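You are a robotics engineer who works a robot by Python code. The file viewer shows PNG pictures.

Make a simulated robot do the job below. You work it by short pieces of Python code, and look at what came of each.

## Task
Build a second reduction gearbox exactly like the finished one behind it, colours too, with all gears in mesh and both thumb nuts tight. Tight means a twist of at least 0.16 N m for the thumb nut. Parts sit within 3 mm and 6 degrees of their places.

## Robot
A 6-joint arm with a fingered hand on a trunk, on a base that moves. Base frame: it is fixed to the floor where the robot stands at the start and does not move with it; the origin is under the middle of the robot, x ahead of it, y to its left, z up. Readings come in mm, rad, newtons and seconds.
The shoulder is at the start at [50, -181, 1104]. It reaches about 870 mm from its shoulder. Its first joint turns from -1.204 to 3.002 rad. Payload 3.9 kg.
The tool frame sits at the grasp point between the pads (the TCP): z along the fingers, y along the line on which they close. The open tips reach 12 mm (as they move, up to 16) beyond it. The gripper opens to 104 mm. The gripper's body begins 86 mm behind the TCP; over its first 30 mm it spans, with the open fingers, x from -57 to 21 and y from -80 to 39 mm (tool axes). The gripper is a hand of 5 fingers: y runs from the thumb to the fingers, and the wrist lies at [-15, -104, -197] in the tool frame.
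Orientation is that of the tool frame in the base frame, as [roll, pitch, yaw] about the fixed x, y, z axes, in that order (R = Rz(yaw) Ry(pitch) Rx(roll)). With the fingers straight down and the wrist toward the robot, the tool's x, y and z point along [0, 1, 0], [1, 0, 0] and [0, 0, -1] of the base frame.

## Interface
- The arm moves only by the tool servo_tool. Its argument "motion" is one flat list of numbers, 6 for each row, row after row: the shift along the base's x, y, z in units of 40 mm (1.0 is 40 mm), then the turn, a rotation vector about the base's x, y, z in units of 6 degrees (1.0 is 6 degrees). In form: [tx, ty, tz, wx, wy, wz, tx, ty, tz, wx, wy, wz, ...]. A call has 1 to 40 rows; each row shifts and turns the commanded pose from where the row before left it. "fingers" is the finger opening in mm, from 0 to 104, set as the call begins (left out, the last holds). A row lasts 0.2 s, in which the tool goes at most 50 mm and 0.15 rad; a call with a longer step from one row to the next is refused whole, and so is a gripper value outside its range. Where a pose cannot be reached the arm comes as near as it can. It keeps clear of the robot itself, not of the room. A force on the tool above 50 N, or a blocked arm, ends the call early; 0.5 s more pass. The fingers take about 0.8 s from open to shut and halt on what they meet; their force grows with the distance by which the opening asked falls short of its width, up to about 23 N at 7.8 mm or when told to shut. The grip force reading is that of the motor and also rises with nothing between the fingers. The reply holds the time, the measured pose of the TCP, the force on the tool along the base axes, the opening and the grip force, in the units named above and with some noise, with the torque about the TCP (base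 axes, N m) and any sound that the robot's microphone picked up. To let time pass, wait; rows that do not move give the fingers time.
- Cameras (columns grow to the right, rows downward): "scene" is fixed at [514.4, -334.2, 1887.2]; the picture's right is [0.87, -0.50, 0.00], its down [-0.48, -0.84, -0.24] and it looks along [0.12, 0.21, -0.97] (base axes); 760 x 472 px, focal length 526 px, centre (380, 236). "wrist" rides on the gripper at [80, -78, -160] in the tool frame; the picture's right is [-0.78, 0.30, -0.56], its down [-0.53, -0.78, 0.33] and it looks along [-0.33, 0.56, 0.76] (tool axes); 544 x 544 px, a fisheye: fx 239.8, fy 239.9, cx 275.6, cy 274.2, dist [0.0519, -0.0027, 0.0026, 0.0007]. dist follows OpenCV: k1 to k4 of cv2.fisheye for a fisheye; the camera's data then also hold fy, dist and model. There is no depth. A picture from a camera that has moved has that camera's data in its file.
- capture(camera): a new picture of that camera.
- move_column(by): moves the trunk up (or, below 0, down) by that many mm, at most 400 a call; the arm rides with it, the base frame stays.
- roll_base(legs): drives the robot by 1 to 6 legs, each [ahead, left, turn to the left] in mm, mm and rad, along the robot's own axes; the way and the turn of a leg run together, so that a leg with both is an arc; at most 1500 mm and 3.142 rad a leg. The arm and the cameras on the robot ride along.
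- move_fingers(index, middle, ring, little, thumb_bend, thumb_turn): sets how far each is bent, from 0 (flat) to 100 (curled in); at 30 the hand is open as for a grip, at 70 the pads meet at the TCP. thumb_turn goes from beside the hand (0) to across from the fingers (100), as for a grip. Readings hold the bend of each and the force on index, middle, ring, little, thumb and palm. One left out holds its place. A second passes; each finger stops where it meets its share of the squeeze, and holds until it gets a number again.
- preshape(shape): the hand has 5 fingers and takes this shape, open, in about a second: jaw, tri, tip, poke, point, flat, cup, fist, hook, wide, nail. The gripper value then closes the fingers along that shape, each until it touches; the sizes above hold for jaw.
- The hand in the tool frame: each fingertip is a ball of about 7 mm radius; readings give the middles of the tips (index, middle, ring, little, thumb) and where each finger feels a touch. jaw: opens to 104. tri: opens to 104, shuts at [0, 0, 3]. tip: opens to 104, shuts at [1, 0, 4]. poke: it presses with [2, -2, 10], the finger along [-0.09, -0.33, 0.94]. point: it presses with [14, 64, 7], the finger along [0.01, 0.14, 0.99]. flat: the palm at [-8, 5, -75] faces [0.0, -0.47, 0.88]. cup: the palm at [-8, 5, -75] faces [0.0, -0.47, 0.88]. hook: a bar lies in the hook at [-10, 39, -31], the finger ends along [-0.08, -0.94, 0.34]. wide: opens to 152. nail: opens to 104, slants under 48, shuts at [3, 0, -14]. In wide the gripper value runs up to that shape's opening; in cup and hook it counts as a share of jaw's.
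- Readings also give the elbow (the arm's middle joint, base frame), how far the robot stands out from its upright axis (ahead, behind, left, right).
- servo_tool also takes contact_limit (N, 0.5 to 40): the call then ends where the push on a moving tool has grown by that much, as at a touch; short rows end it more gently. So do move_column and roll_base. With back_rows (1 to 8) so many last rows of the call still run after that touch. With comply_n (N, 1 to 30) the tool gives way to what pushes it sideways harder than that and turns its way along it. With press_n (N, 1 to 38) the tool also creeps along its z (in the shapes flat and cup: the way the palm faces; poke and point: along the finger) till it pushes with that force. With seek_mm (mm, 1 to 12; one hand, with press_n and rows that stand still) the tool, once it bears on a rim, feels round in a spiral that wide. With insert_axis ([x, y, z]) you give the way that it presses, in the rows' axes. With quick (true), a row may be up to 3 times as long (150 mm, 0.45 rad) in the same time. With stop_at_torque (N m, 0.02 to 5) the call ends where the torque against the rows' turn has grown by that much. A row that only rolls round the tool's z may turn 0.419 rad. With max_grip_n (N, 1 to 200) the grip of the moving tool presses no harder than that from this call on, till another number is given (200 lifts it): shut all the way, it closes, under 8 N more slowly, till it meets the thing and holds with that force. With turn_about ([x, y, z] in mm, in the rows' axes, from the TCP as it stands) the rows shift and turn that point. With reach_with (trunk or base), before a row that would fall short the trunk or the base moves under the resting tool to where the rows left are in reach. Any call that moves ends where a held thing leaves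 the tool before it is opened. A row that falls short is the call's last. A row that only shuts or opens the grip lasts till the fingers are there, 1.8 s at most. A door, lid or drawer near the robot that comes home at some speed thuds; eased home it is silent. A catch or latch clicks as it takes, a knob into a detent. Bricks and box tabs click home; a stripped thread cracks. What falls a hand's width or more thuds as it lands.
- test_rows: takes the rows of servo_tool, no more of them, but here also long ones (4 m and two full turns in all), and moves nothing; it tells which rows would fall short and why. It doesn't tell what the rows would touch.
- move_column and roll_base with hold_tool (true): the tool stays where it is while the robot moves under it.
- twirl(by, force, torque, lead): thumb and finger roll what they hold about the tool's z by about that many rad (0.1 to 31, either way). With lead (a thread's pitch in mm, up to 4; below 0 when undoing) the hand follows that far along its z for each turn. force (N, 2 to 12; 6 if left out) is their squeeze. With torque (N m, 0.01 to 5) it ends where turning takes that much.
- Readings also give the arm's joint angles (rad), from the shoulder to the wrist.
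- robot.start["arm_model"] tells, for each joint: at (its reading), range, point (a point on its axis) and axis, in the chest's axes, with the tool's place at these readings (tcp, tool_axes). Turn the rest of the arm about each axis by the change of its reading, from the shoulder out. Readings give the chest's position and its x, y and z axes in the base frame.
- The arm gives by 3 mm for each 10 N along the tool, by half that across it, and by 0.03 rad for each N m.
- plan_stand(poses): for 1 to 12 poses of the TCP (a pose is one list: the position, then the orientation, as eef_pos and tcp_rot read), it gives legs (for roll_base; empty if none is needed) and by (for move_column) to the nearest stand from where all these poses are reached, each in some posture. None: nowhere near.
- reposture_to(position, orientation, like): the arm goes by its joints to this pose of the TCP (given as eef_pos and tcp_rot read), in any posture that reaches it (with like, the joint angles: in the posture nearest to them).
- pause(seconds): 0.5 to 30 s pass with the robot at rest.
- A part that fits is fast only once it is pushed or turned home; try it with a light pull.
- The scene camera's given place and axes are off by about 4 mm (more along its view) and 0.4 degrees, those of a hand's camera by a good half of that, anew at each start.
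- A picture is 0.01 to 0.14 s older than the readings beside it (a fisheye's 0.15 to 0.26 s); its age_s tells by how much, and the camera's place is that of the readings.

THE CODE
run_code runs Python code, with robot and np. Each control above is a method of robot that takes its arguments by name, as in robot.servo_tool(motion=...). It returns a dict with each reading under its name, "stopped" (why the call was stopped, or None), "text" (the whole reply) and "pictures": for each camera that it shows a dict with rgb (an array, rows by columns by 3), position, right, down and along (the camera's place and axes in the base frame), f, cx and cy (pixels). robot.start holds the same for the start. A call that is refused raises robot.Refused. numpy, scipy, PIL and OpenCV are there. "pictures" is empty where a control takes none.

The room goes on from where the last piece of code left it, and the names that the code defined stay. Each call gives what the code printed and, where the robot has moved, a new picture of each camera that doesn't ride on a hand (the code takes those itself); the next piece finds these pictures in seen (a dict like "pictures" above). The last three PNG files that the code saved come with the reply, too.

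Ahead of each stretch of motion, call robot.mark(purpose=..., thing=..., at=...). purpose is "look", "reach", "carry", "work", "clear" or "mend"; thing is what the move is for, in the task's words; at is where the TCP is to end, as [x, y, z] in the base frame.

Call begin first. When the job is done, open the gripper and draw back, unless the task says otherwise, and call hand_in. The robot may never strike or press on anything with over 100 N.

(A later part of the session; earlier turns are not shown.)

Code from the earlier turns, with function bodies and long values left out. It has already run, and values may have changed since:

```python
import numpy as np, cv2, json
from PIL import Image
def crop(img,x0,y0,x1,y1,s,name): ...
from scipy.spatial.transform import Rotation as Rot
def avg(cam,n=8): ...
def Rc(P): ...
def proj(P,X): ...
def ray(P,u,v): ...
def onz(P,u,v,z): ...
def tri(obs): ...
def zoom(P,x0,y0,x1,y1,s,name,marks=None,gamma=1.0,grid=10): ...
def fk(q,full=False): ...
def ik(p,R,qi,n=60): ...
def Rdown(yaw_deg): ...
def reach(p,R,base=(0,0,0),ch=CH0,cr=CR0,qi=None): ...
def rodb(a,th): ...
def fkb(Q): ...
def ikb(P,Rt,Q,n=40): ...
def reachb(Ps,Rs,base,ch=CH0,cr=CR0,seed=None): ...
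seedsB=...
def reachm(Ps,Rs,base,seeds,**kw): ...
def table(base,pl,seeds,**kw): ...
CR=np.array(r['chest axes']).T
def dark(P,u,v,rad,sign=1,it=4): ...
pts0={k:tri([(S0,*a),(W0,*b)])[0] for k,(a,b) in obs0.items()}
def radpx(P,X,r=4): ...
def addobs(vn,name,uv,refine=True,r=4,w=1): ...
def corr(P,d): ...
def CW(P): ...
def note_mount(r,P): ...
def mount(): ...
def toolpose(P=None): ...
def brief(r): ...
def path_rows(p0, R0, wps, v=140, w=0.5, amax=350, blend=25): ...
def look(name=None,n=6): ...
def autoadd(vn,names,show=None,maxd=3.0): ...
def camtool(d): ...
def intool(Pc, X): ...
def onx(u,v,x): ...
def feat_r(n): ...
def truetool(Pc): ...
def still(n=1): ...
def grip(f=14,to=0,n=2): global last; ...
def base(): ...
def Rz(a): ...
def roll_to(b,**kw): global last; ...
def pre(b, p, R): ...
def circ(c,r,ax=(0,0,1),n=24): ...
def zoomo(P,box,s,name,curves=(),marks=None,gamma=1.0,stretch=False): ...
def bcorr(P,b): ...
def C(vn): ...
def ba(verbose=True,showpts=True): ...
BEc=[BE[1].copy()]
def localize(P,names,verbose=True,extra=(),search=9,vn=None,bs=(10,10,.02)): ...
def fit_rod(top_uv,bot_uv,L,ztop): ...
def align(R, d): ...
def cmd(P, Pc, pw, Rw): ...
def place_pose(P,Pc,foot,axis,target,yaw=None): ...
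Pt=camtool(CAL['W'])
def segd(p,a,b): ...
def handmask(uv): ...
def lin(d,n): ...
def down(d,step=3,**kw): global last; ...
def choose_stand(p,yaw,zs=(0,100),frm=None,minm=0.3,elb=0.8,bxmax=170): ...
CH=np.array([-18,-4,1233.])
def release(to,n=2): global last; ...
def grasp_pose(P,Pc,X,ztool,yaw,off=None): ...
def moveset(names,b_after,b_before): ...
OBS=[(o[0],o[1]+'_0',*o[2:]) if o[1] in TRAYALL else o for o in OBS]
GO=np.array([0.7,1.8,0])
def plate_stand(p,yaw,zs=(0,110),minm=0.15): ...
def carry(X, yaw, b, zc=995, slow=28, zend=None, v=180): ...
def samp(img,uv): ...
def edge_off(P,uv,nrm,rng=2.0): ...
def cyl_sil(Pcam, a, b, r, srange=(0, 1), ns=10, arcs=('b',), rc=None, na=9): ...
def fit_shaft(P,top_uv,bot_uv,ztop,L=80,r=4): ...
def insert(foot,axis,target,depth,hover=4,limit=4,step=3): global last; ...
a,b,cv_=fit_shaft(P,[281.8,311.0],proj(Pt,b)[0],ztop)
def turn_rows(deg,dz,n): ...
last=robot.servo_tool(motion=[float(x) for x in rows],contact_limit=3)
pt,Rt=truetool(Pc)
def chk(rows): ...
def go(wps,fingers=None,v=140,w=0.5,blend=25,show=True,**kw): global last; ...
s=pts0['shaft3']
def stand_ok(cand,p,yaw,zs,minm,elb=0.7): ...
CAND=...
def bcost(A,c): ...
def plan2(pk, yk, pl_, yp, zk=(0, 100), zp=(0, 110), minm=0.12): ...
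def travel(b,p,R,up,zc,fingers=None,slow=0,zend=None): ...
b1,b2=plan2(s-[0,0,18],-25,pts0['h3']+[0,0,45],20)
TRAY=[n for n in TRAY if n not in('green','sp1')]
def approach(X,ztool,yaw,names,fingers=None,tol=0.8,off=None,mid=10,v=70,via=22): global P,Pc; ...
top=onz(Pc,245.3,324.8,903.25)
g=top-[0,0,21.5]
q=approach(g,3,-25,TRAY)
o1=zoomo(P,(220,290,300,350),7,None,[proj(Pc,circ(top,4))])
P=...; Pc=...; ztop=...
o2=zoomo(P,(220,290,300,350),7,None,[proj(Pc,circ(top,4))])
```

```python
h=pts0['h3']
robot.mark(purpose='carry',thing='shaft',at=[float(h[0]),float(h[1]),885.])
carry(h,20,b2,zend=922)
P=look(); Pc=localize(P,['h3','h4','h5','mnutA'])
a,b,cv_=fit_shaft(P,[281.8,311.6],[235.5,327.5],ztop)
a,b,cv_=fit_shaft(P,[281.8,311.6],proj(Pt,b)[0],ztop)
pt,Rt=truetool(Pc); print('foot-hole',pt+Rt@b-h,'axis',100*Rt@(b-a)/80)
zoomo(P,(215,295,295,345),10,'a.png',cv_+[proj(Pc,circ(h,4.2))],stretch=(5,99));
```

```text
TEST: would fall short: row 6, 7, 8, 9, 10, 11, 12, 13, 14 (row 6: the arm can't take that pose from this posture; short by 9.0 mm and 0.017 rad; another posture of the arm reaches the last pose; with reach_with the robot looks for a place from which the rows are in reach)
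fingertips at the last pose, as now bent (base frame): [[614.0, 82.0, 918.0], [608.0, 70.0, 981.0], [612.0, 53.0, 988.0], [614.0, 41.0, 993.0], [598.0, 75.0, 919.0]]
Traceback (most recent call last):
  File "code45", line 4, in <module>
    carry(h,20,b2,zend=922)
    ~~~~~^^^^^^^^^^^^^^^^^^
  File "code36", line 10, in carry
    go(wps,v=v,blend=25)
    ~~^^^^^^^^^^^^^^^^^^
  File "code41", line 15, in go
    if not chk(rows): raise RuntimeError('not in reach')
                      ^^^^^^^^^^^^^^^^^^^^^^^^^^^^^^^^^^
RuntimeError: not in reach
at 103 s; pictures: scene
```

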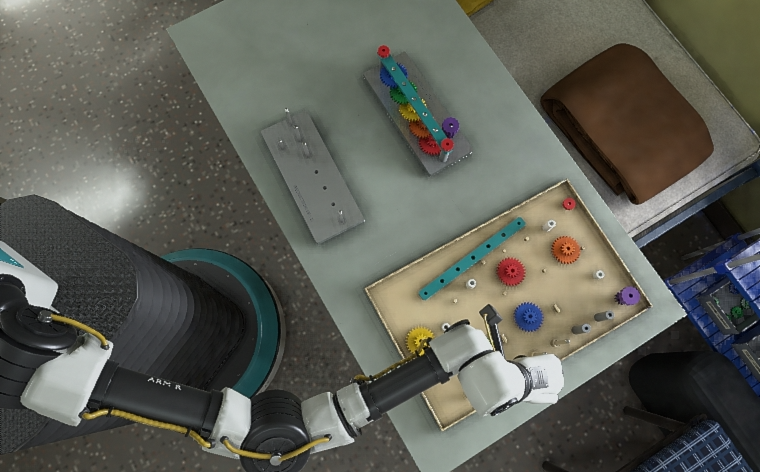

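```python
def arc(p0,R0,p1,R1,z,n=5,bulge=0):
    c=base(); sh=np.array([c[0],c[1],0])+Rz(c[2])@[20,-181,0]
    d0=np.array(p0[:2])-sh[:2]; d1=np.array(p1[:2])-sh[:2]
    a0,a1=np.arctan2(d0[1],d0[0]),np.arctan2(d1[1],d1[0]); r0,r1=np.linalg.norm(d0),np.linalg.norm(d1)
    rv=Rot.from_matrix(R1@R0.T).as_rotvec(); out=[]
    for t in np.linspace(0,1,n+1)[1:]:
        a_=a0+(a1-a0)*t; r_=r0+(r1-r0)*t+bulge*np.sin(np.pi*t)
        out.append((np.array([sh[0]+r_*np.cos(a_),sh[1]+r_*np.sin(a_),z]),Rot.from_rotvec(rv*t).as_matrix()@R0))
    return out
def swing(p1,R1,zc,zend=None,v=180,fingers=None):
    p0,R0=toolpose()
    for bulge in (0,25,-25,50,-50,80):
        wps=([(np.r_[p0[:2],zc],R0)] if zc>p0[2]+3 else [])+arc(p0,R0,p1,R1,zc,bulge=bulge)
        if zend is not None and abs(zend-zc)>1: wps.append((np.r_[p1[:2],zend],R1))
        rows=path_rows(p0,R0,wps,v=v,blend=25)
        t=robot.test_rows(motion=rows)['text']
        if t.startswith('every row'): return go(wps,v=v,blend=25,fingers=fingers)
    print(t); raise RuntimeError('no path')
def carry(X,yaw,b,zc=995,slow=28,zend=None,v=180):
    p0,R0=toolpose()
    if slow: go([(p0+[0,0,slow],R0)],v=45,show=False)
    X=np.array([X[0],X[1],zc])
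    if b is None: swing(X,Rdown(yaw),zc,zend,v)
    else:
        pp,Rp=pre(b,X,Rdown(yaw)); swing(pp,Rp,zc,None,v); roll_to(b)
def travel(b,p,R,zc,fingers=None):
    if b is None: swing(np.array(p,float),R,zc,p[2],fingers=fingers)
    else:
        pp,Rp=pre(b,p,R); swing(pp,Rp,zc,None,fingers=fingers); roll_to(b)
carry(h,20,b2,zend=922,slow=0)
P=look(); Pc=localize(P,['h3','h4','h5','mnutA'])
a,b,cv_=fit_shaft(P,[281.8,311.6],[235.5,327.5],ztop)
a,b,cv_=fit_shaft(P,[281.8,311.6],proj(Pt,b)[0],ztop)
pt,Rt=truetool(Pc); print('foot-hole',pt+Rt@b-h,'axis',100*Rt@(b-a)/80)
zoomo(P,(215,295,295,345),10,'a.png',cv_+[proj(Pc,circ(h,4.2))],stretch=(5,99));
```

```text
t 109.6 pos [608.1, 76.5, 923.2] rot [-3.14, -0.003, 1.914] F [-0.1, 0.0, -0.1] T [0.02, 0.0, 0.04] gap 0.2 grip 2.6 stopped None
    ['touch: [[0.2, 3.9, 3.8], -, -, -, [-1.2, -3.5, 4.2]]', "joints allow a turn about the tool's z of: [0.175, -1.396]", 'stops so far: 1']
loc ['h3', 'h4', 'h5', 'mnutA'] rms 0.05 b [ 2.1 -1.9 -0. ] d [-0.3  0.2  0.5 -0.7 -1.6  0.1] []
shaft top [ -0.28   1.81 -17.55] foot [ 0.27 -1.8  62.37] tilt [ 0.4  -2.59] n 25 rms 0.14 bias -0.11 foot px [234.83 330.19]
shaft top [ -0.28   1.81 -17.55] foot [ 0.26 -1.81 62.37] tilt [ 0.39 -2.6 ] n 25 rms 0.16 bias -0.11 foot px [234.84 330.2 ]
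foot-hole [ 0.17 -3.   20.28] axis [ -4.98  -0.21 -99.88]
at 110 s; pictures: scene, a.png
```

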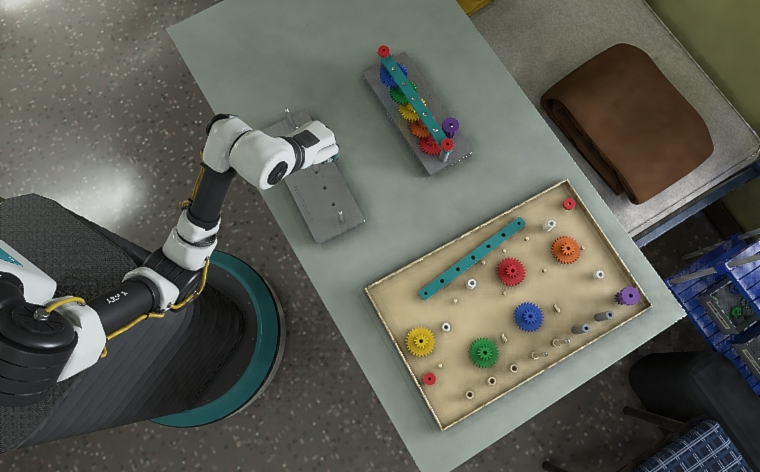

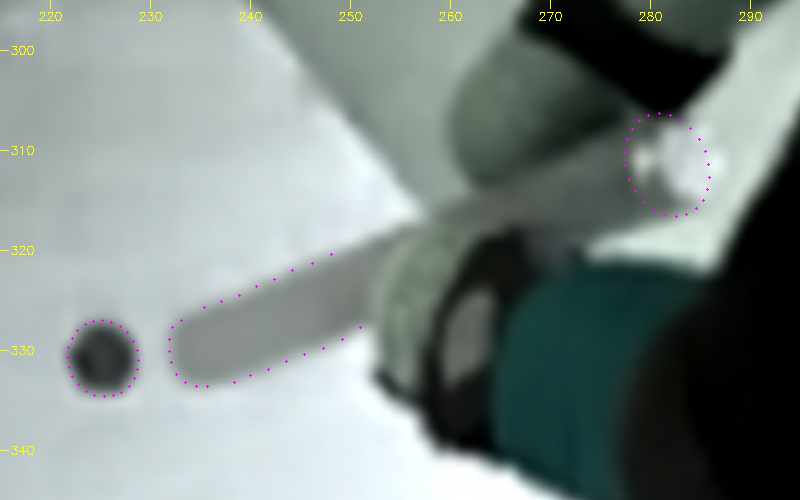

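```python
print(last['fingertips'],last['finger forces'],last['bend'])
pc,Rw=place_pose(P,Pc,b,b-a,h+[0,0,9]); go([(pc,Rw)],v=50)
print(last['fingertips'],last['finger forces'],last['bend'],last['joint angles'])
P=look(); Pc=localize(P,['h4','h5','mnutA'])
a,b,cv_=fit_shaft(P,[281.8,311.6],proj(Pt,b)[0],ztop)
pt,Rt=truetool(Pc); print('foot-hole',pt+Rt@b-h,'axis',100*Rt@(b-a)/80)
zoomo(P,(215,295,295,345),10,'a.png',cv_+[proj(Pc,circ(h,4.2))],stretch=(5,99));
```

```text
[[0.8, 7.9, 5.1], [-7.8, -3.0, -54.1], [-24.4, -5.4, -60.7], [-36.3, -6.7, -65.8], [1.4, -9.7, 3.0]] [2.9, 0.0, 0.1, 0.0, 3.0, 0.0] [67.0, 97.0, 99.0, 100.0, 69.0, 100.0]
t 110.7 pos [605.0, 81.6, 911.2] rot [3.099, 0.009, 1.915] F [-0.5, 0.6, 0.7] T [0.01, 0.03, 0.02] gap 1.9 grip 3.2 stopped None
    ['touch: [[0.1, 2.9, 4.5], -, -, -, [-0.8, -4.3, 3.7]]', "joints allow a turn about the tool's z of: [0.0, -1.571]", 'stops so far: 1']
[[0.8, 7.9, 5.1], [-7.8, -3.0, -54.1], [-24.4, -5.4, -60.7], [-36.3, -6.7, -65.8], [0.2, -10.2, 2.4]] [2.7, 0.0, 0.0, 0.1, 2.9, 0.0] [67.0, 97.0, 99.0, 100.0, 68.0, 100.0] [0.363, -0.133, 0.0, 1.957, -0.194, -1.588, 0.019]
loc ['h4', 'h5', 'mnutA'] rms 0.03 b [ 2.5 -2.2 -0.4] d [ 0.4 -0.2 -0.6  2.2  2.2  0.6] []
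shaft top [ -0.4    1.61 -17.55] foot [ 3.74 -5.99 61.98] tilt [ 2.98 -5.47] n 10 rms 0.48 bias -0.19 foot px [230.64 332.1 ]
foot-hole [-4.99  1.8   9.3 ] axis [ -6.3    2.26 -99.78]
at 111 s; pictures: scene, a.png
```

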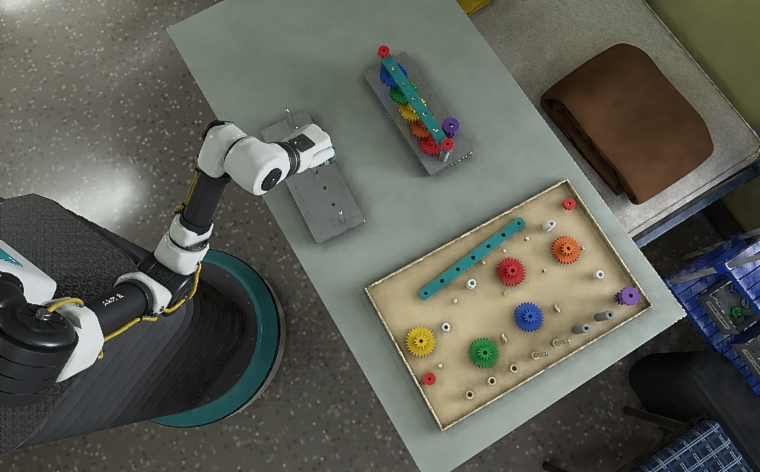

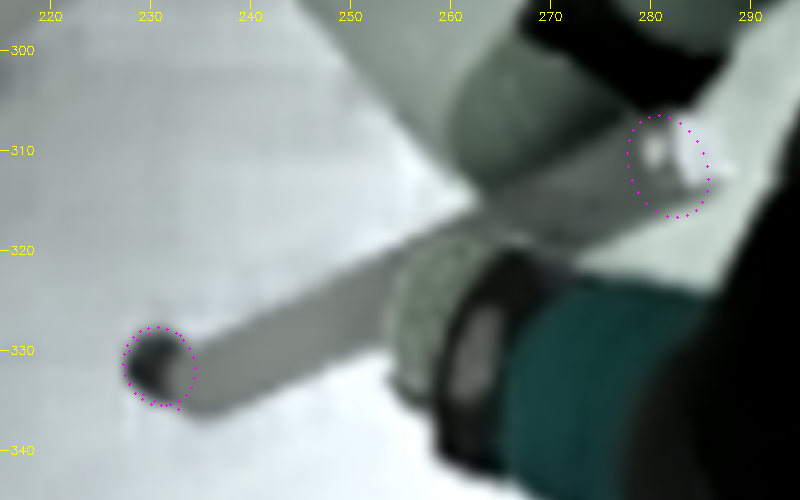

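```python
a,b,cv_=fit_shaft(P,[283,310.8],[235.2,333.0],ztop)
pt,Rt=truetool(Pc); e=pt+Rt@b-h; print('foot-hole',e,'axis',100*Rt@(b-a)/80)
o1=zoomo(P,(220,295,295,345),8,None,cv_+[proj(Pc,circ(h,4.2))],stretch=(5,99));
Image.fromarray(o1).save('a.png')
```

```text
shaft top [ -1.19   2.73 -17.55] foot [-0.76 -5.45 62.03] tilt [ 0.31 -5.89] n 25 rms 0.31 bias -0.17 foot px [234.53 333.66]
foot-hole [-2.96 -2.25  9.31] axis [ -5.42  -2.35 -99.83]
at 111 s; pictures: a.png
```

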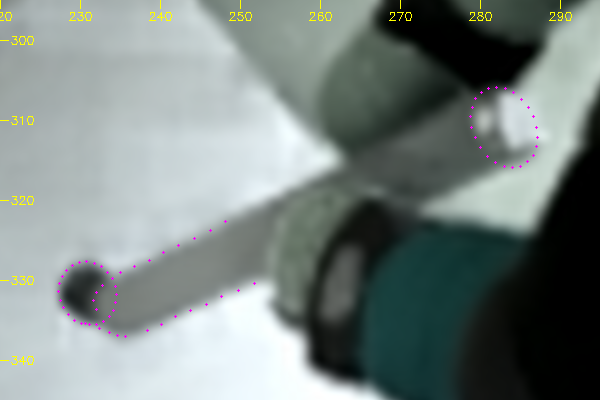

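```python
pc,Rw=place_pose(P,Pc,b,b-a,h+[0,0,9]); go([(pc,Rw)],v=25,w=0.1,fingers=0,max_grip_n=7)
print(last['fingertips'],last['finger forces'],last['bend'],last['joint angles'])
P=look(); Pc=localize(P,['h4','h5','mnutA'])
pt,Rt=truetool(Pc); print('foot-hole',pt+Rt@b-h,'axis',100*Rt@(b-a)/80)
zoomo(P,(215,295,295,345),10,'a.png',cv_+[proj(Pc,circ(h,4.2))],stretch=(5,99));
```

```text
t 111.9 pos [605.5, 83.0, 909.4] rot [3.035, 0.009, 1.914] F [0.2, -1.0, -0.9] T [-0.01, 0.0, -0.01] gap 1.3 grip 3.3 stopped None
    ['touch: [[-0.9, 2.9, 3.9], -, -, -, [-1.2, -3.8, 3.6]]', "joints allow a turn about the tool's z of: [0.0, -1.571]", 'stops so far: 1']
[[0.8, 7.9, 5.1], [-7.8, -3.0, -54.1], [-24.4, -5.4, -60.7], [-36.3, -6.7, -65.8], [0.2, -10.2, 2.4]] [2.9, 0.0, 0.1, 0.0, 2.9, 0.0] [67.0, 97.0, 99.0, 100.0, 68.0, 100.0] [0.321, -0.148, 0.0, 1.984, -0.208, -1.508, 0.01]
loc ['h4', 'h5', 'mnutA'] rms 0.03 b [ 2.6 -0.6  1.7] d [-0.3  0.2  0.3 -3.6 -1.6 -1.4] []
foot-hole [0.45 1.49 7.43] axis [   0.24   -0.36 -100.  ]
at 112 s; pictures: scene, a.png
```

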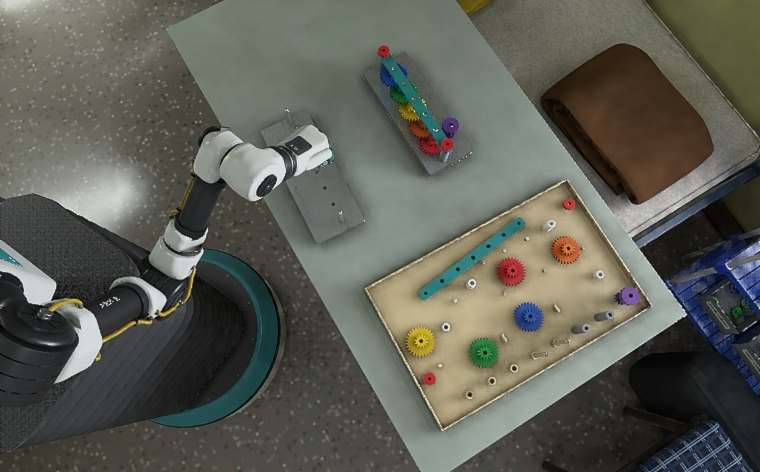

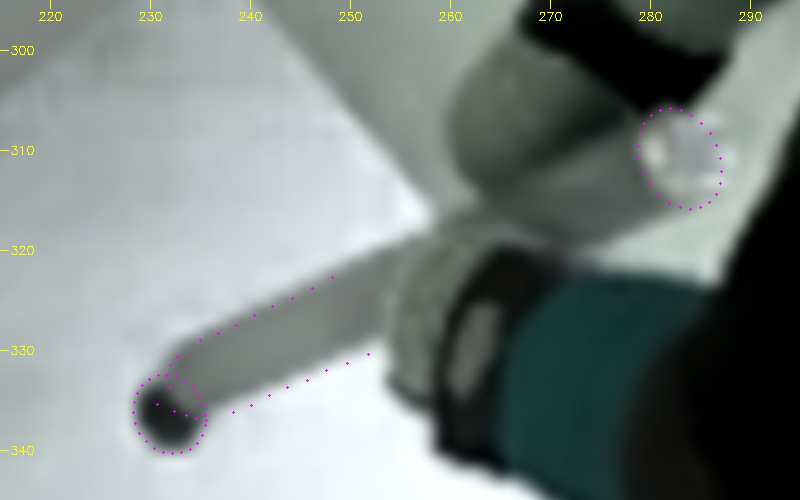

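```python
def insert(foot,axis,target,depth,hover=4,limit=3,step=3,over=4):
    global last
    pc,Rw=place_pose(P,Pc,foot,axis,np.array(target)+[0,0,hover]); p0,R0=toolpose(P)
    n=int(np.ceil((hover+depth+over)/step))
    for deg in (0,10,20):
        rows=path_rows(p0,R0,[(pc,Rw)],v=25,w=0.15)+lin([0,0,-hover-3],3)+[float(x) for x in turn_rows(deg,-(depth+over-3),max(1,n-2))]
        if chk(rows): break
    else: raise RuntimeError('no reach')
    last=robot.servo_tool(motion=rows,contact_limit=limit); brief(last)
    p1,_=toolpose(); sunk=pc[2]-hover-p1[2]; print('sunk %.1f of %.1f'%(sunk,depth),'xy drift',(p1-pc)[:2],'turn',deg); return sunk
a,b,cv_=fit_shaft(P,[283,310.7],[234.0,333.1],ztop)
pt,Rt=truetool(Pc); print('foot-hole',pt+Rt@b-h)
sunk=insert(b,b-a,h,16,limit=2)
P=look(); Pc=localize(P,['h4','h5','mnutA'])
zoomo(P,(215,290,300,350),8,'a.png',[proj(Pc,circ(h+[0,0,64],4)),proj(Pc,circ(h,4.2))],stretch=(5,99));
```

```text
shaft top [ -1.12   2.87 -17.55] foot [-0.27 -4.88 62.07] tilt [ 0.61 -5.58] n 23 rms 0.27 bias -0.12 foot px [234.28 332.88]
foot-hole [0.82 2.15 7.44]
t 114.8 pos [605.8, 79.9, 887.3] rot [3.043, 0.012, 1.914] F [0.2, -0.4, 0.2] T [0.03, -0.02, -0.02] gap 4.0 grip 4.3 stopped stopped in row 11: the force on the tool changed by as much as was asked; the commanded pose now lies on the row's line, as far along as the tool got
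    ['touch: [[0.1, 2.8, 2.8], -, -, -, [-0.6, -4.9, 2.3]]', "joints allow a turn about the tool's z of: [0.0, -1.745]", 'stops so far: 1', "stopped in row 11: the force on the tool changed by as much as was asked; the commanded pose now lies on the row's line, as far along as the tool got"]
sunk 14.6 of 16.0 xy drift [0.72 0.06] turn 0
loc ['h4', 'h5', 'mnutA'] rms 0.03 b [ 1.9 -1.4 -0. ] d [-0.4  0.3  0.5 -1.9 -2.2 -0.3] []
at 115 s; pictures: scene, a.png
```

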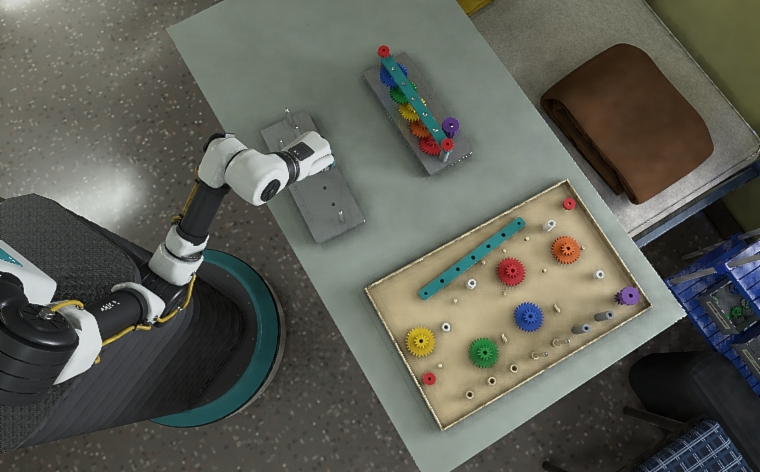

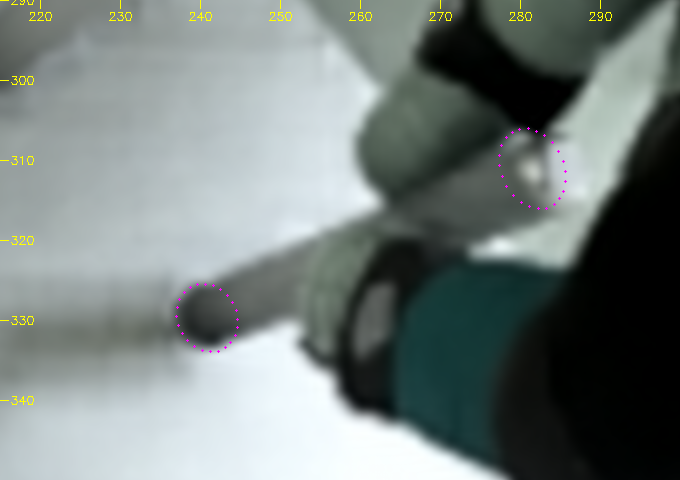

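```python
robot.mark(purpose='clear',thing='shaft',at=[606,80,945])
release(26)
P=look(); Pc=localize(P,['h4','h5','mnutA'],vn='W9')
o1=zoomo(P,(220,295,295,345),7,None,[proj(Pc,circ(h+[0,0,64],4)),proj(Pc,circ(h,4.2))],stretch=(5,99));
s=pts0['shaft4']; h=pts0['h4']
b1,b2=plan2(s-[0,0,18],-25,h+[0,0,45],20,minm=0.1)
robot.mark(purpose='reach',thing='shaft',at=[float(s[0]),float(s[1]),885.])
travel(b1,s+[0,0,45],Rdown(-25),948)
P=look(); Pc=localize(P,TRAY,vn='W10')
o2=zoomo(P,(200,300,275,350),7,None,[proj(Pc,circ(s,4)),proj(Pc,circ(s-[0,0,64],4))]); print(proj(Pc,[s,s-[0,0,64]]))
Image.fromarray(np.hstack([o1,o2])).save('a.png')
```

```text
t 116.2 pos [605.8, 80.0, 887.7] rot [3.043, 0.012, 1.914] F [0.7, -0.2, -0.8] T [-0.01, 0.04, 0.0] gap 26.8 grip 0.0 stopped None
    ['mean force: [-0.05, 0.03, -0.04]', "joints allow a turn about the tool's z of: [0.0, -1.745]", 'stops so far: 1']
loc ['h5', 'mnutA'] rms 0.02 b [ 1.7 -1.1 -0.6] d [-0.3  0.2  0.4 -2.3 -1.9 -0.7] []
pick stand (51.0, -10.0, 0.48999999999999994) place stand None cost 236
t 121.9 pos [771.9, -438.5, 945.5] rot [-3.135, 0.0, 1.092] F [0.0, 0.3, -0.5] T [0.01, 0.0, 0.0] gap 26.9 grip 0.0 stopped None
    ["joints allow a turn about the tool's z of: [0.698, -0.524]", 'stops so far: 1']
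t 123.5 pos [795.5, -465.5, 944.7] rot [-3.136, -0.005, 1.133] F [-0.1, -0.4, 0.8] T [0.0, -0.03, -0.02] gap 26.9 grip 0.1 stopped None
    ['stops so far: 1']
   base [47.8, -14.2, 0.493] want (51.0, -10.0, 0.48999999999999994)
loc 14 rms 0.21 b [-1.1  3.2 -1.6] d [ 0.5 -0.2 -0.9  1.5  2.   0.2] [('sp3', [-0.5, 0.6])]
[[246.65 322.67]
 [222.18 331.27]]
at 123 s; pictures: scene, a.png
```

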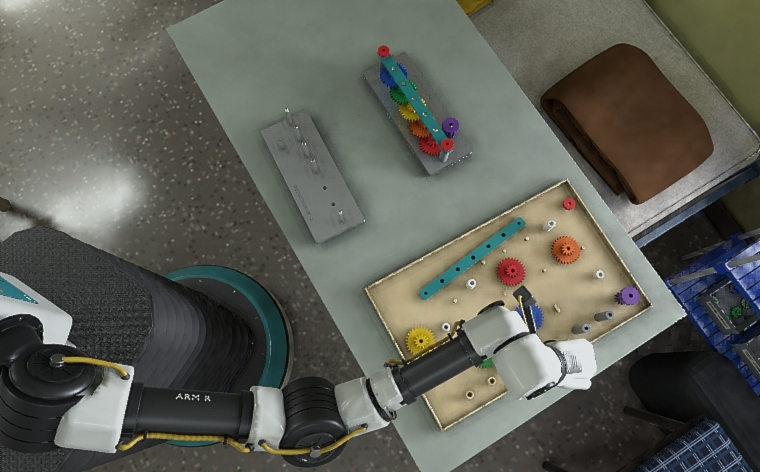

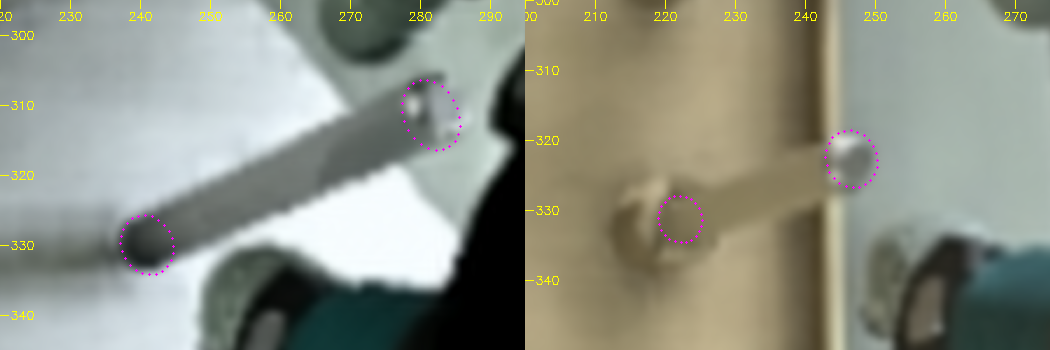

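```python
top=onz(Pc,246.5,322.9,903.25); g=top-[0,0,21.5]
q=approach(g,3,-25,TRAY)
o1=zoomo(P,(220,295,295,345),7,None,[proj(Pc,circ(top,4))])
assert np.hypot(*(q[:2]-GO[:2]))<1.0
grip(7)
P=look(); Pc=localize(P,TRAY); print(intool(Pc,[top,g])); ztop=intool(Pc,top)[0][2]
o2=zoomo(P,(220,295,295,345),7,None,[proj(Pc,circ(top,4))])
Image.fromarray(np.hstack([o1,o2])).save('a.png')
assert min(last['finger forces'][0],last['finger forces'][4])>2.5 and not last['stopped']
robot.mark(purpose='carry',thing='shaft',at=[float(h[0]),float(h[1]),885.])
carry(h,20,b2,zend=922)
print(last['fingertips'],last['finger forces'],last['joint angles'])
P=look(); Pc=localize(P,['h4','h5','mnutA'],vn='W11')
zoomo(P,(215,295,295,345),10,'b.png',[proj(Pc,circ(h,4.2))],stretch=(5,99));
zoom(P,60,80,400,440,3,'c.png',grid=20);
```

```text
loc 11 rms 0.19 b [-1.2  2.4 -2. ] d [-0.7  0.3  1.5 -1.4 -0.2 -0.9] [('blue', [0.1, -0.5])]
mid, in tool [ 1.69  1.35 12.94]
loc 9 rms 0.17 b [-0.2  0.8 -1.5] d [ 0.6 -0.3 -1.1 -0.4 -0.1 -0.3] []
in tool [0.91 1.28 4.29] F [-0.5, 0.1, 0.3] [0.0, 0.0, 0.1, 0.1, 0.1, 0.0]
t 128.1 pos [796.2, -466.8, 885.8] rot [3.141, 0.006, 1.134] F [0.2, 0.2, 0.0] T [0.04, 0.01, -0.01] gap 3.6 grip 6.6 stopped None
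    ['mean force: [0.05, 0.02, 0.05]', 'touch: [[1.1, 2.5, 4.6], -, -, -, [0.8, -5.0, 2.7]]', "joints allow a turn about the tool's z of: [0.698, -0.349]", 'stops so far: 1']
   tips [1.7, 8.2, 3.8] [-0.3, -10.4, 3.7] [6.7, 0.0, 0.0, 0.0, 6.7, 0.0] [0.05, 0.02, 0.05]
loc 9 rms 0.21 b [-0.7  0.7 -1.6] d [ 0.2 -0.1 -0.2 -0.3 -0.4 -0.1] []
[[  1.08   1.58 -18.24]
 [  1.19   1.55   3.26]]
t 135.5 pos [607.4, 38.4, 923.6] rot [3.137, -0.007, 1.923] F [0.1, -0.3, 0.3] T [-0.01, 0.04, 0.0] gap 2.6 grip 6.7 stopped None
    ['touch: [[0.7, 4.6, 3.7], -, -, -, [0.9, -3.6, 3.1]]', "joints allow a turn about the tool's z of: [0.175, -1.571]", 'stops so far: 1']
[[0.6, 7.8, 5.6], [-8.2, -1.7, -59.0], [-24.8, -3.8, -65.5], [-37.3, -4.9, -69.8], [1.2, -8.9, 2.5]] [6.8, 0.1, 0.1, 0.0, 6.7, 0.0] [0.415, -0.101, 0.0, 1.939, -0.182, -1.66, 0.07]
loc ['h4', 'h5', 'mnutA'] rms 0.05 b [ 0.6 -1.7 -1.2] d [ 0.1 -0.1 -0.1  0.1  0.3 -0.1] []
at 136 s; pictures: scene, a.png, b.png, c.png
```

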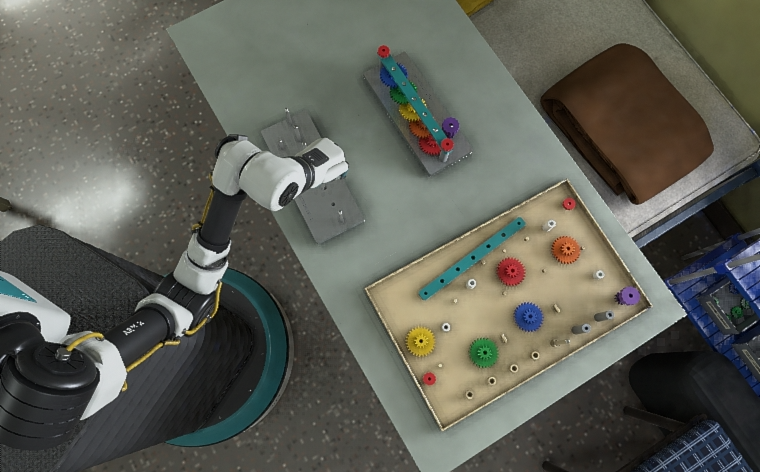

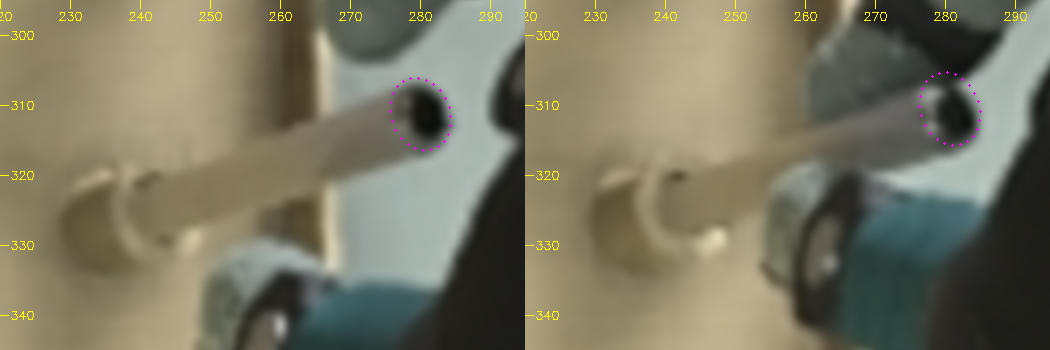

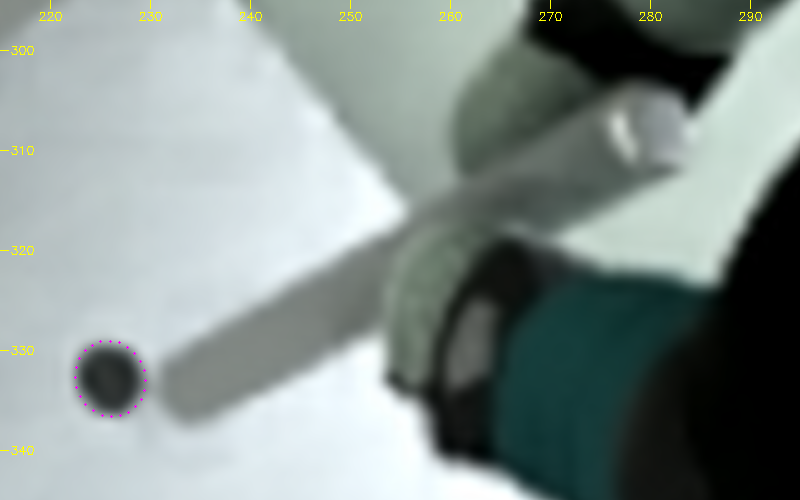

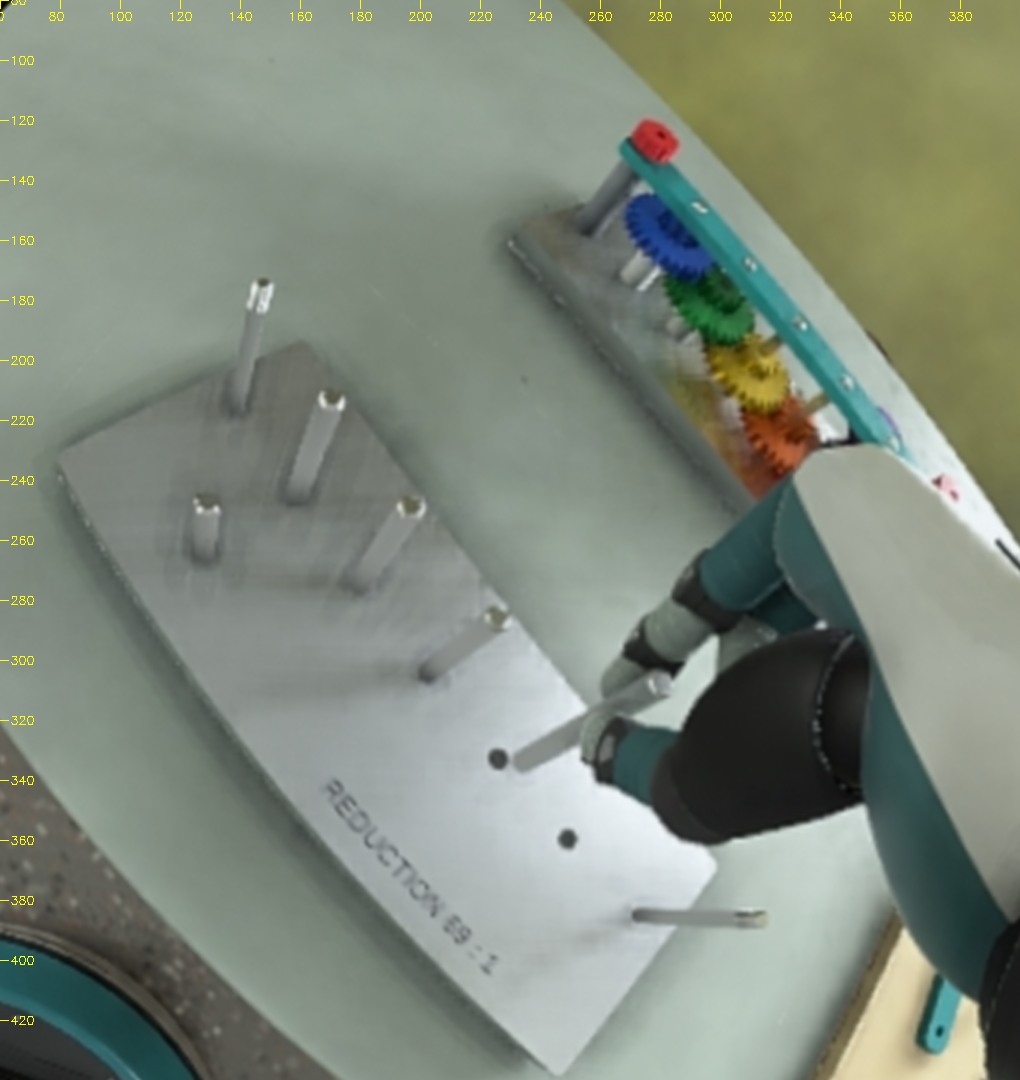

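```python
a,b,cv_=fit_shaft(P,[279.6,308],[233.8,333.8],ztop)
o1=zoomo(P,(220,295,295,345),7,None,cv_,stretch=(5,99))
pc,Rw=place_pose(P,Pc,b,b-a,h+[0,0,10]); go([(pc,Rw)],v=40,w=0.2)
print(last['fingertips'],last['finger forces'],last['joint angles'])
P=look(); Pc=localize(P,['h5','mnutA'],bs=(2,2,.003))
pt,Rt=truetool(Pc); print('foot-hole',pt+Rt@b-h,'axis',100*Rt@(b-a)/80)
zoomo(P,(220,295,295,345),12,'a.png',cv_+[proj(Pc,circ(h,4.2))],stretch=(5,99));
```

```text
shaft top [  2.65   2.91 -18.24] foot [ 0.13 -6.44 61.18] tilt [-1.82 -6.75] n 23 rms 0.10 bias -0.17 foot px [233.7  333.99]
t 136.6 pos [605.1, 36.6, 910.1] rot [3.024, -0.03, 1.925] F [0.0, 0.4, -0.4] T [-0.01, 0.03, 0.01] gap 2.3 grip 7.1 stopped None
    ['touch: [[0.2, 3.3, 4.1], -, -, -, [1.1, -4.3, 2.5]]', "joints allow a turn about the tool's z of: [0.175, -1.745]", 'stops so far: 1']
[[0.6, 7.8, 5.6], [-8.2, -1.7, -59.0], [-24.8, -3.8, -65.5], [-37.3, -4.9, -69.8], [0.8, -10.3, 2.7]] [7.0, 0.0, 0.0, 0.1, 7.0, 0.1] [0.304, -0.098, 0.0, 2.002, -0.161, -1.499, 0.084]
loc ['h5', 'mnutA'] rms 0.02 b [ 2.4 -2.4  0.2] d [ 0.1  0.   0.3 -0.9 -0.4 -3.4] []
foot-hole [ 1.79 -2.61  8.27] axis [  -0.06   -0.58 -100.  ]
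at 137 s; pictures: scene, a.png
```

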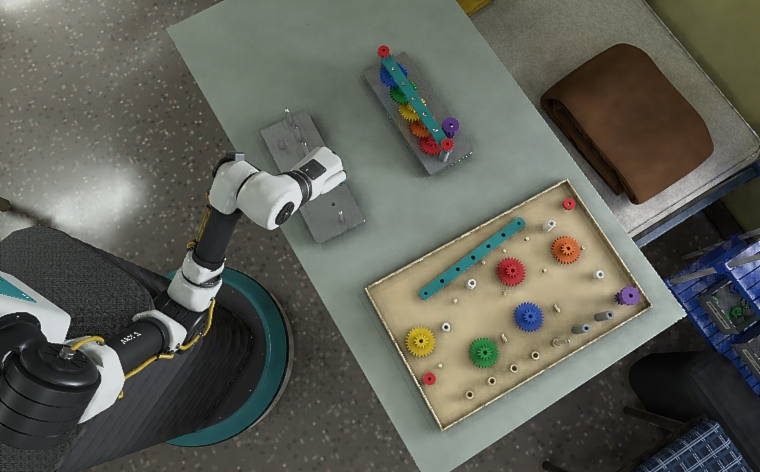

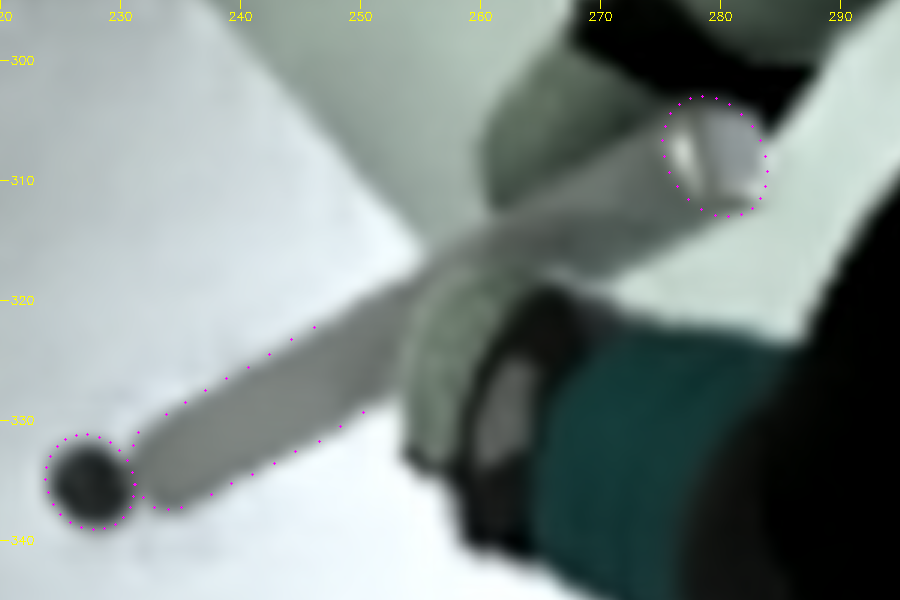

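```python
pc,Rw=place_pose(P,Pc,b,b-a,h+[0,0,4.5]); go([(pc,Rw)],v=25,w=0.2,show=False)
P=look(); Pc=localize(P,['h5','mnutA'],bs=(2,2,.003))
pt,Rt=truetool(Pc); e=pt+Rt@b-h; print('foot-hole',e,'axis',100*Rt@(b-a)/80)
o1=zoomo(P,(220,295,295,345),8,None,cv_+[proj(Pc,circ(h,4.2))],stretch=(5,99)); o2=o1
if np.hypot(*e[:2])<1.3:
    sunk=insert(b,b-a,h,16,hover=2,limit=2.5)
    P=look(); Pc=localize(P,['h5','mnutA'],bs=(2,2,.003))
    o2=zoomo(P,(220,295,295,345),8,None,[proj(Pc,circ(h+[0,0,64],4)),proj(Pc,circ(h,4.2))],stretch=(5,99));
Image.fromarray(np.hstack([o1,o2])).save('a.png')
```

```text
loc ['h5', 'mnutA'] rms 0.02 b [ 2.1 -2.9  2.1] d [-0.1  0.2  0.1 -1.3 -1.2 -3.4] []
foot-hole [-0.01  0.01  3.9 ] axis [   0.1     0.56 -100.  ]
t 139.9 pos [603.3, 38.9, 888.0] rot [3.026, -0.035, 1.926] F [0.2, -0.1, 0.9] T [0.03, 0.01, 0.01] gap 1.8 grip 7.5 stopped stopped in row 10: the force on the tool changed by as much as was asked; the commanded pose now lies on the row's line, as far along as the tool got
    ['touch: [[1.2, 2.1, 3.5], -, -, -, [-0.2, -4.7, 4.1]]', "joints allow a turn about the tool's z of: [0.175, -1.745]", 'stops so far: 1', "stopped in row 10: the force on the tool changed by as much as was asked; the commanded pose now lies on the row's line, as far along as the tool got"]
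sunk 13.3 of 16.0 xy drift [-1.32 -0.04] turn 0
loc ['h5', 'mnutA'] rms 0.02 b [ 3.2 -1.8  0.6] d [-0.3  0.   0.5 -1.5 -0.9  0.6] []
at 140 s; pictures: scene, a.png
```

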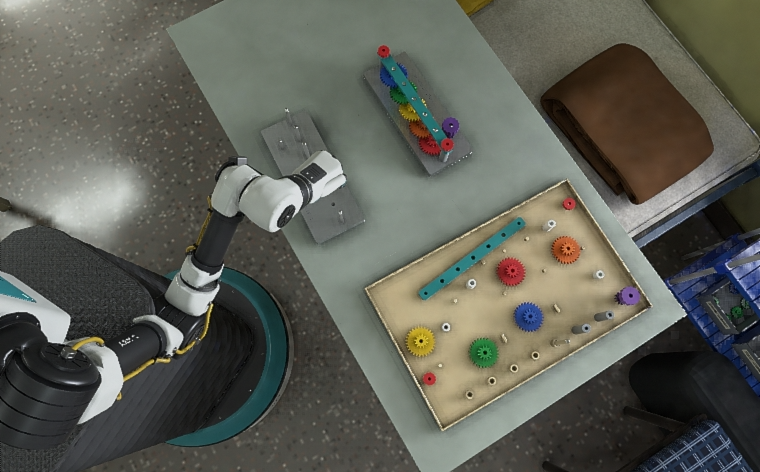

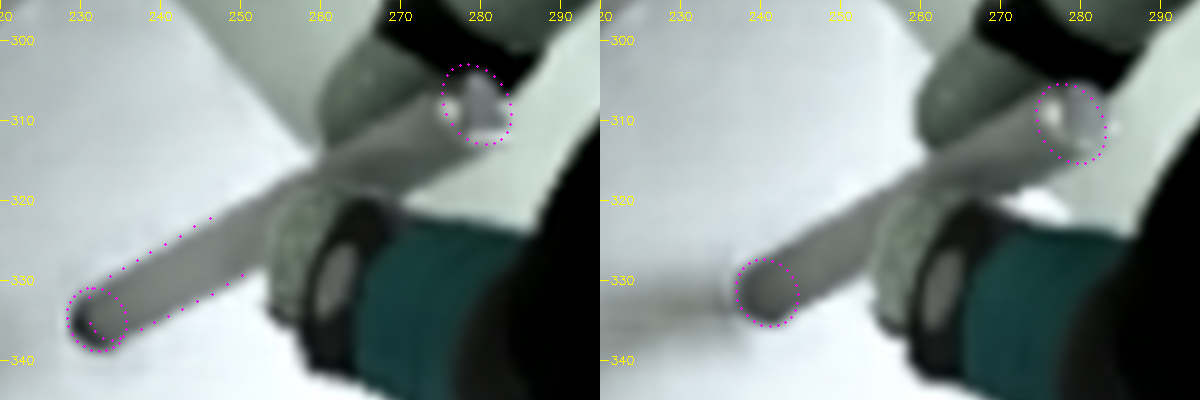

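```python
robot.mark(purpose='clear',thing='shaft',at=[604,39,945])
release(26)
P=look(); Pc=localize(P,['h5','mnutA'],bs=(2,2,.003))
o1=zoomo(P,(220,295,295,345),7,None,[proj(Pc,circ(h+[0,0,64],4)),proj(Pc,circ(h,4.2))],stretch=(5,99));
s=pts0['shaft5']; h=pts0['h5']
b1,b2=plan2(s-[0,0,18],-25,h+[0,0,45],20,minm=0.1)
robot.mark(purpose='reach',thing='shaft',at=[float(s[0]),float(s[1]),885.])
travel(b1,s+[0,0,45],Rdown(-25),948)
P=look(); Pc=localize(P,TRAY,vn='W12')
o2=zoomo(P,(200,300,275,350),7,None,[proj(Pc,circ(s,4)),proj(Pc,circ(s-[0,0,64],4))]); print(proj(Pc,[s,s-[0,0,64]]))
Image.fromarray(np.hstack([o1,o2])).save('a.png')
zoom(P,40,80,340,440,3,'c.png',grid=20);
```

```text
t 141.6 pos [601.9, 38.7, 887.4] rot [3.026, -0.035, 1.926] F [0.0, -0.1, 0.0] T [-0.01, -0.01, 0.02] gap 26.5 grip 0.2 stopped None
    ['mean force: [0.05, -0.1, 0.03]', "joints allow a turn about the tool's z of: [0.175, -1.745]", 'stops so far: 1']
loc ['h5', 'mnutA'] rms 0.02 b [  3.1 -16.2  -4.1] d [ 0.2  0.3  0.  -1.5  1.8  5.3] []
pick stand (68.0, -90.0, 0.59) place stand None cost 272
t 146.7 pos [785.3, -465.2, 947.3] rot [3.139, 0.002, 1.041] F [-0.3, 0.6, 0.4] T [-0.03, 0.01, 0.02] gap 26.6 grip 0.1 stopped None
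    ["joints allow a turn about the tool's z of: [0.873, -0.698]", 'stops so far: 1']
t 148.4 pos [846.5, -466.5, 946.5] rot [3.141, 0.001, 1.141] F [-0.8, -0.3, -0.6] T [-0.02, 0.0, 0.02] gap 26.6 grip 0.0 stopped None
    ['stops so far: 1']
   base [70.6, -86.5, 0.59] want (68.0, -90.0, 0.59)
loc ['blue', 'nut2'] rms 0.05 b [ 11.4 -10.9  -1.2] d [  0.8  -0.4 -10.4   5.   -1.3   6.3] []
[[233.81 335.83]
 [211.79 342.12]]
at 148 s; pictures: scene, a.png, c.png
```

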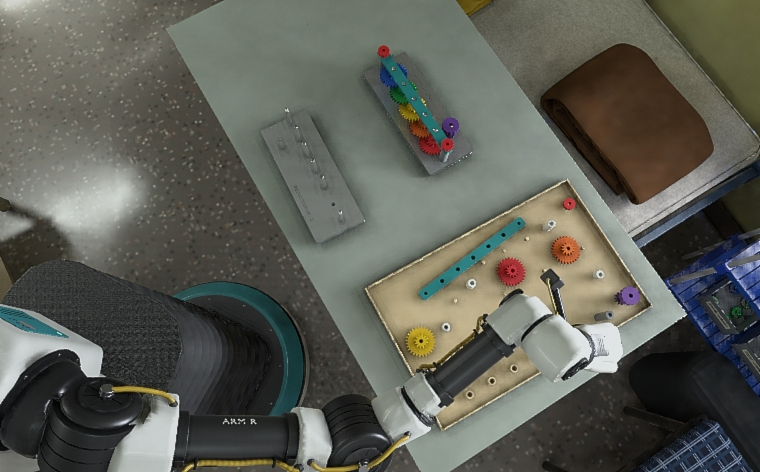

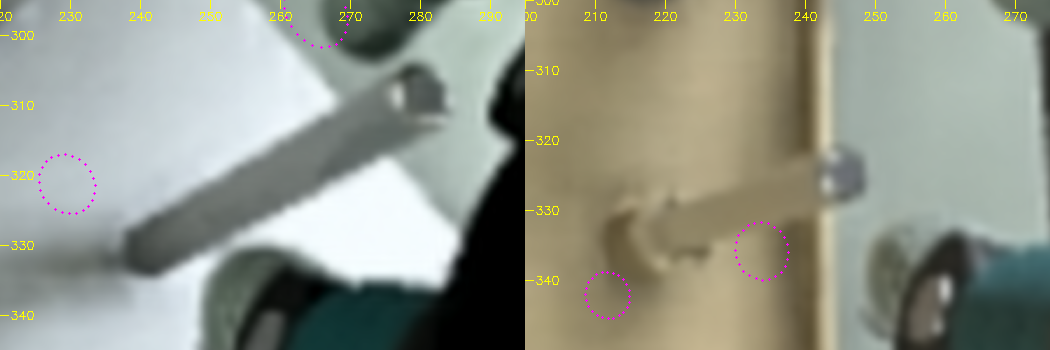

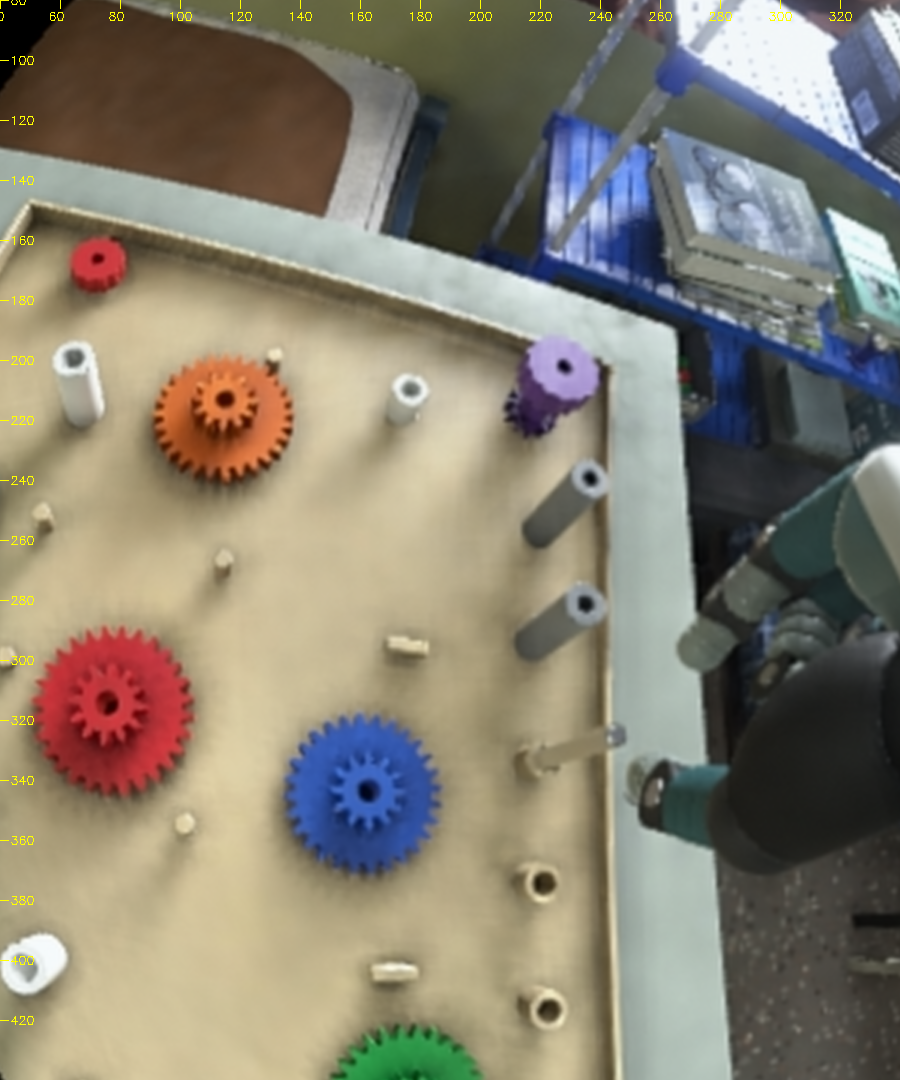

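```python
OBS=[o for o in OBS if o[0]!='W12']
BEc[0]=np.array([0.,1.,-0.001])
Pc=localize(P,TRAY+['green'],vn='W12')
top=onz(Pc,244.7,325.0,903.25); print(top,s)
g=top-[0,0,21.5]
q=approach(g,3,-25,TRAY)
o1=zoomo(P,(220,295,295,345),7,None,[proj(Pc,circ(top,4))])
Image.fromarray(o1).save('a.png')
```

```text
loc 12 rms 0.31 b [-0.3  2.3 -0.8] d [ 0.2 -0.1 -0.3 -0.  -2.3  0.8] [('red', [-0.8, -0.1]), ('sp3', [-0.9, -0.0])]
[ 846.04 -466.59  903.25] [ 845.72 -466.68  903.27]
loc ['red', 'blue', 'orange', 'sp4', 'sp2', 'pil1', 'pil2', 'nut2'] rms 0.24 b [ 0.6  0.7 -1.7] d [ 0.1 -0.  -0.1 -0.6 -1.4  0.2] [('blue', [0.5, -0.6])]
mid, in tool [ 0.86  1.82 12.7 ]
loc ['red', 'blue', 'orange', 'sp4', 'sp2', 'pil1', 'pil2', 'nut2'] rms 0.27 b [-0.6  1.4  0.2] d [ 0.  -0.  -0.1 -0.5 -1.4  0.1] [('blue', [0.4, -0.6])]
in tool [0.57 2.63 3.46] F [0.1, 0.3, 0.5] [0.0, 0.0, 0.0, 0.0, 0.0, 0.1]
loc ['red', 'blue', 'orange', 'sp4', 'sp2', 'pil1', 'pil2', 'nut2'] rms 0.28 b [  5.    2.1 -10.8] d [ 0.6 -0.3 -1.  -1.4 -4.5  0.7] [('red', [-0.5, -0.0]), ('blue', [0.4, -0.6])]
in tool [0.52 2.49 3.38] F [0.0, -1.1, 0.2] [0.1, 0.0, 0.0, 0.0, 0.0, 0.0]
at 152 s; pictures: scene, a.png
```

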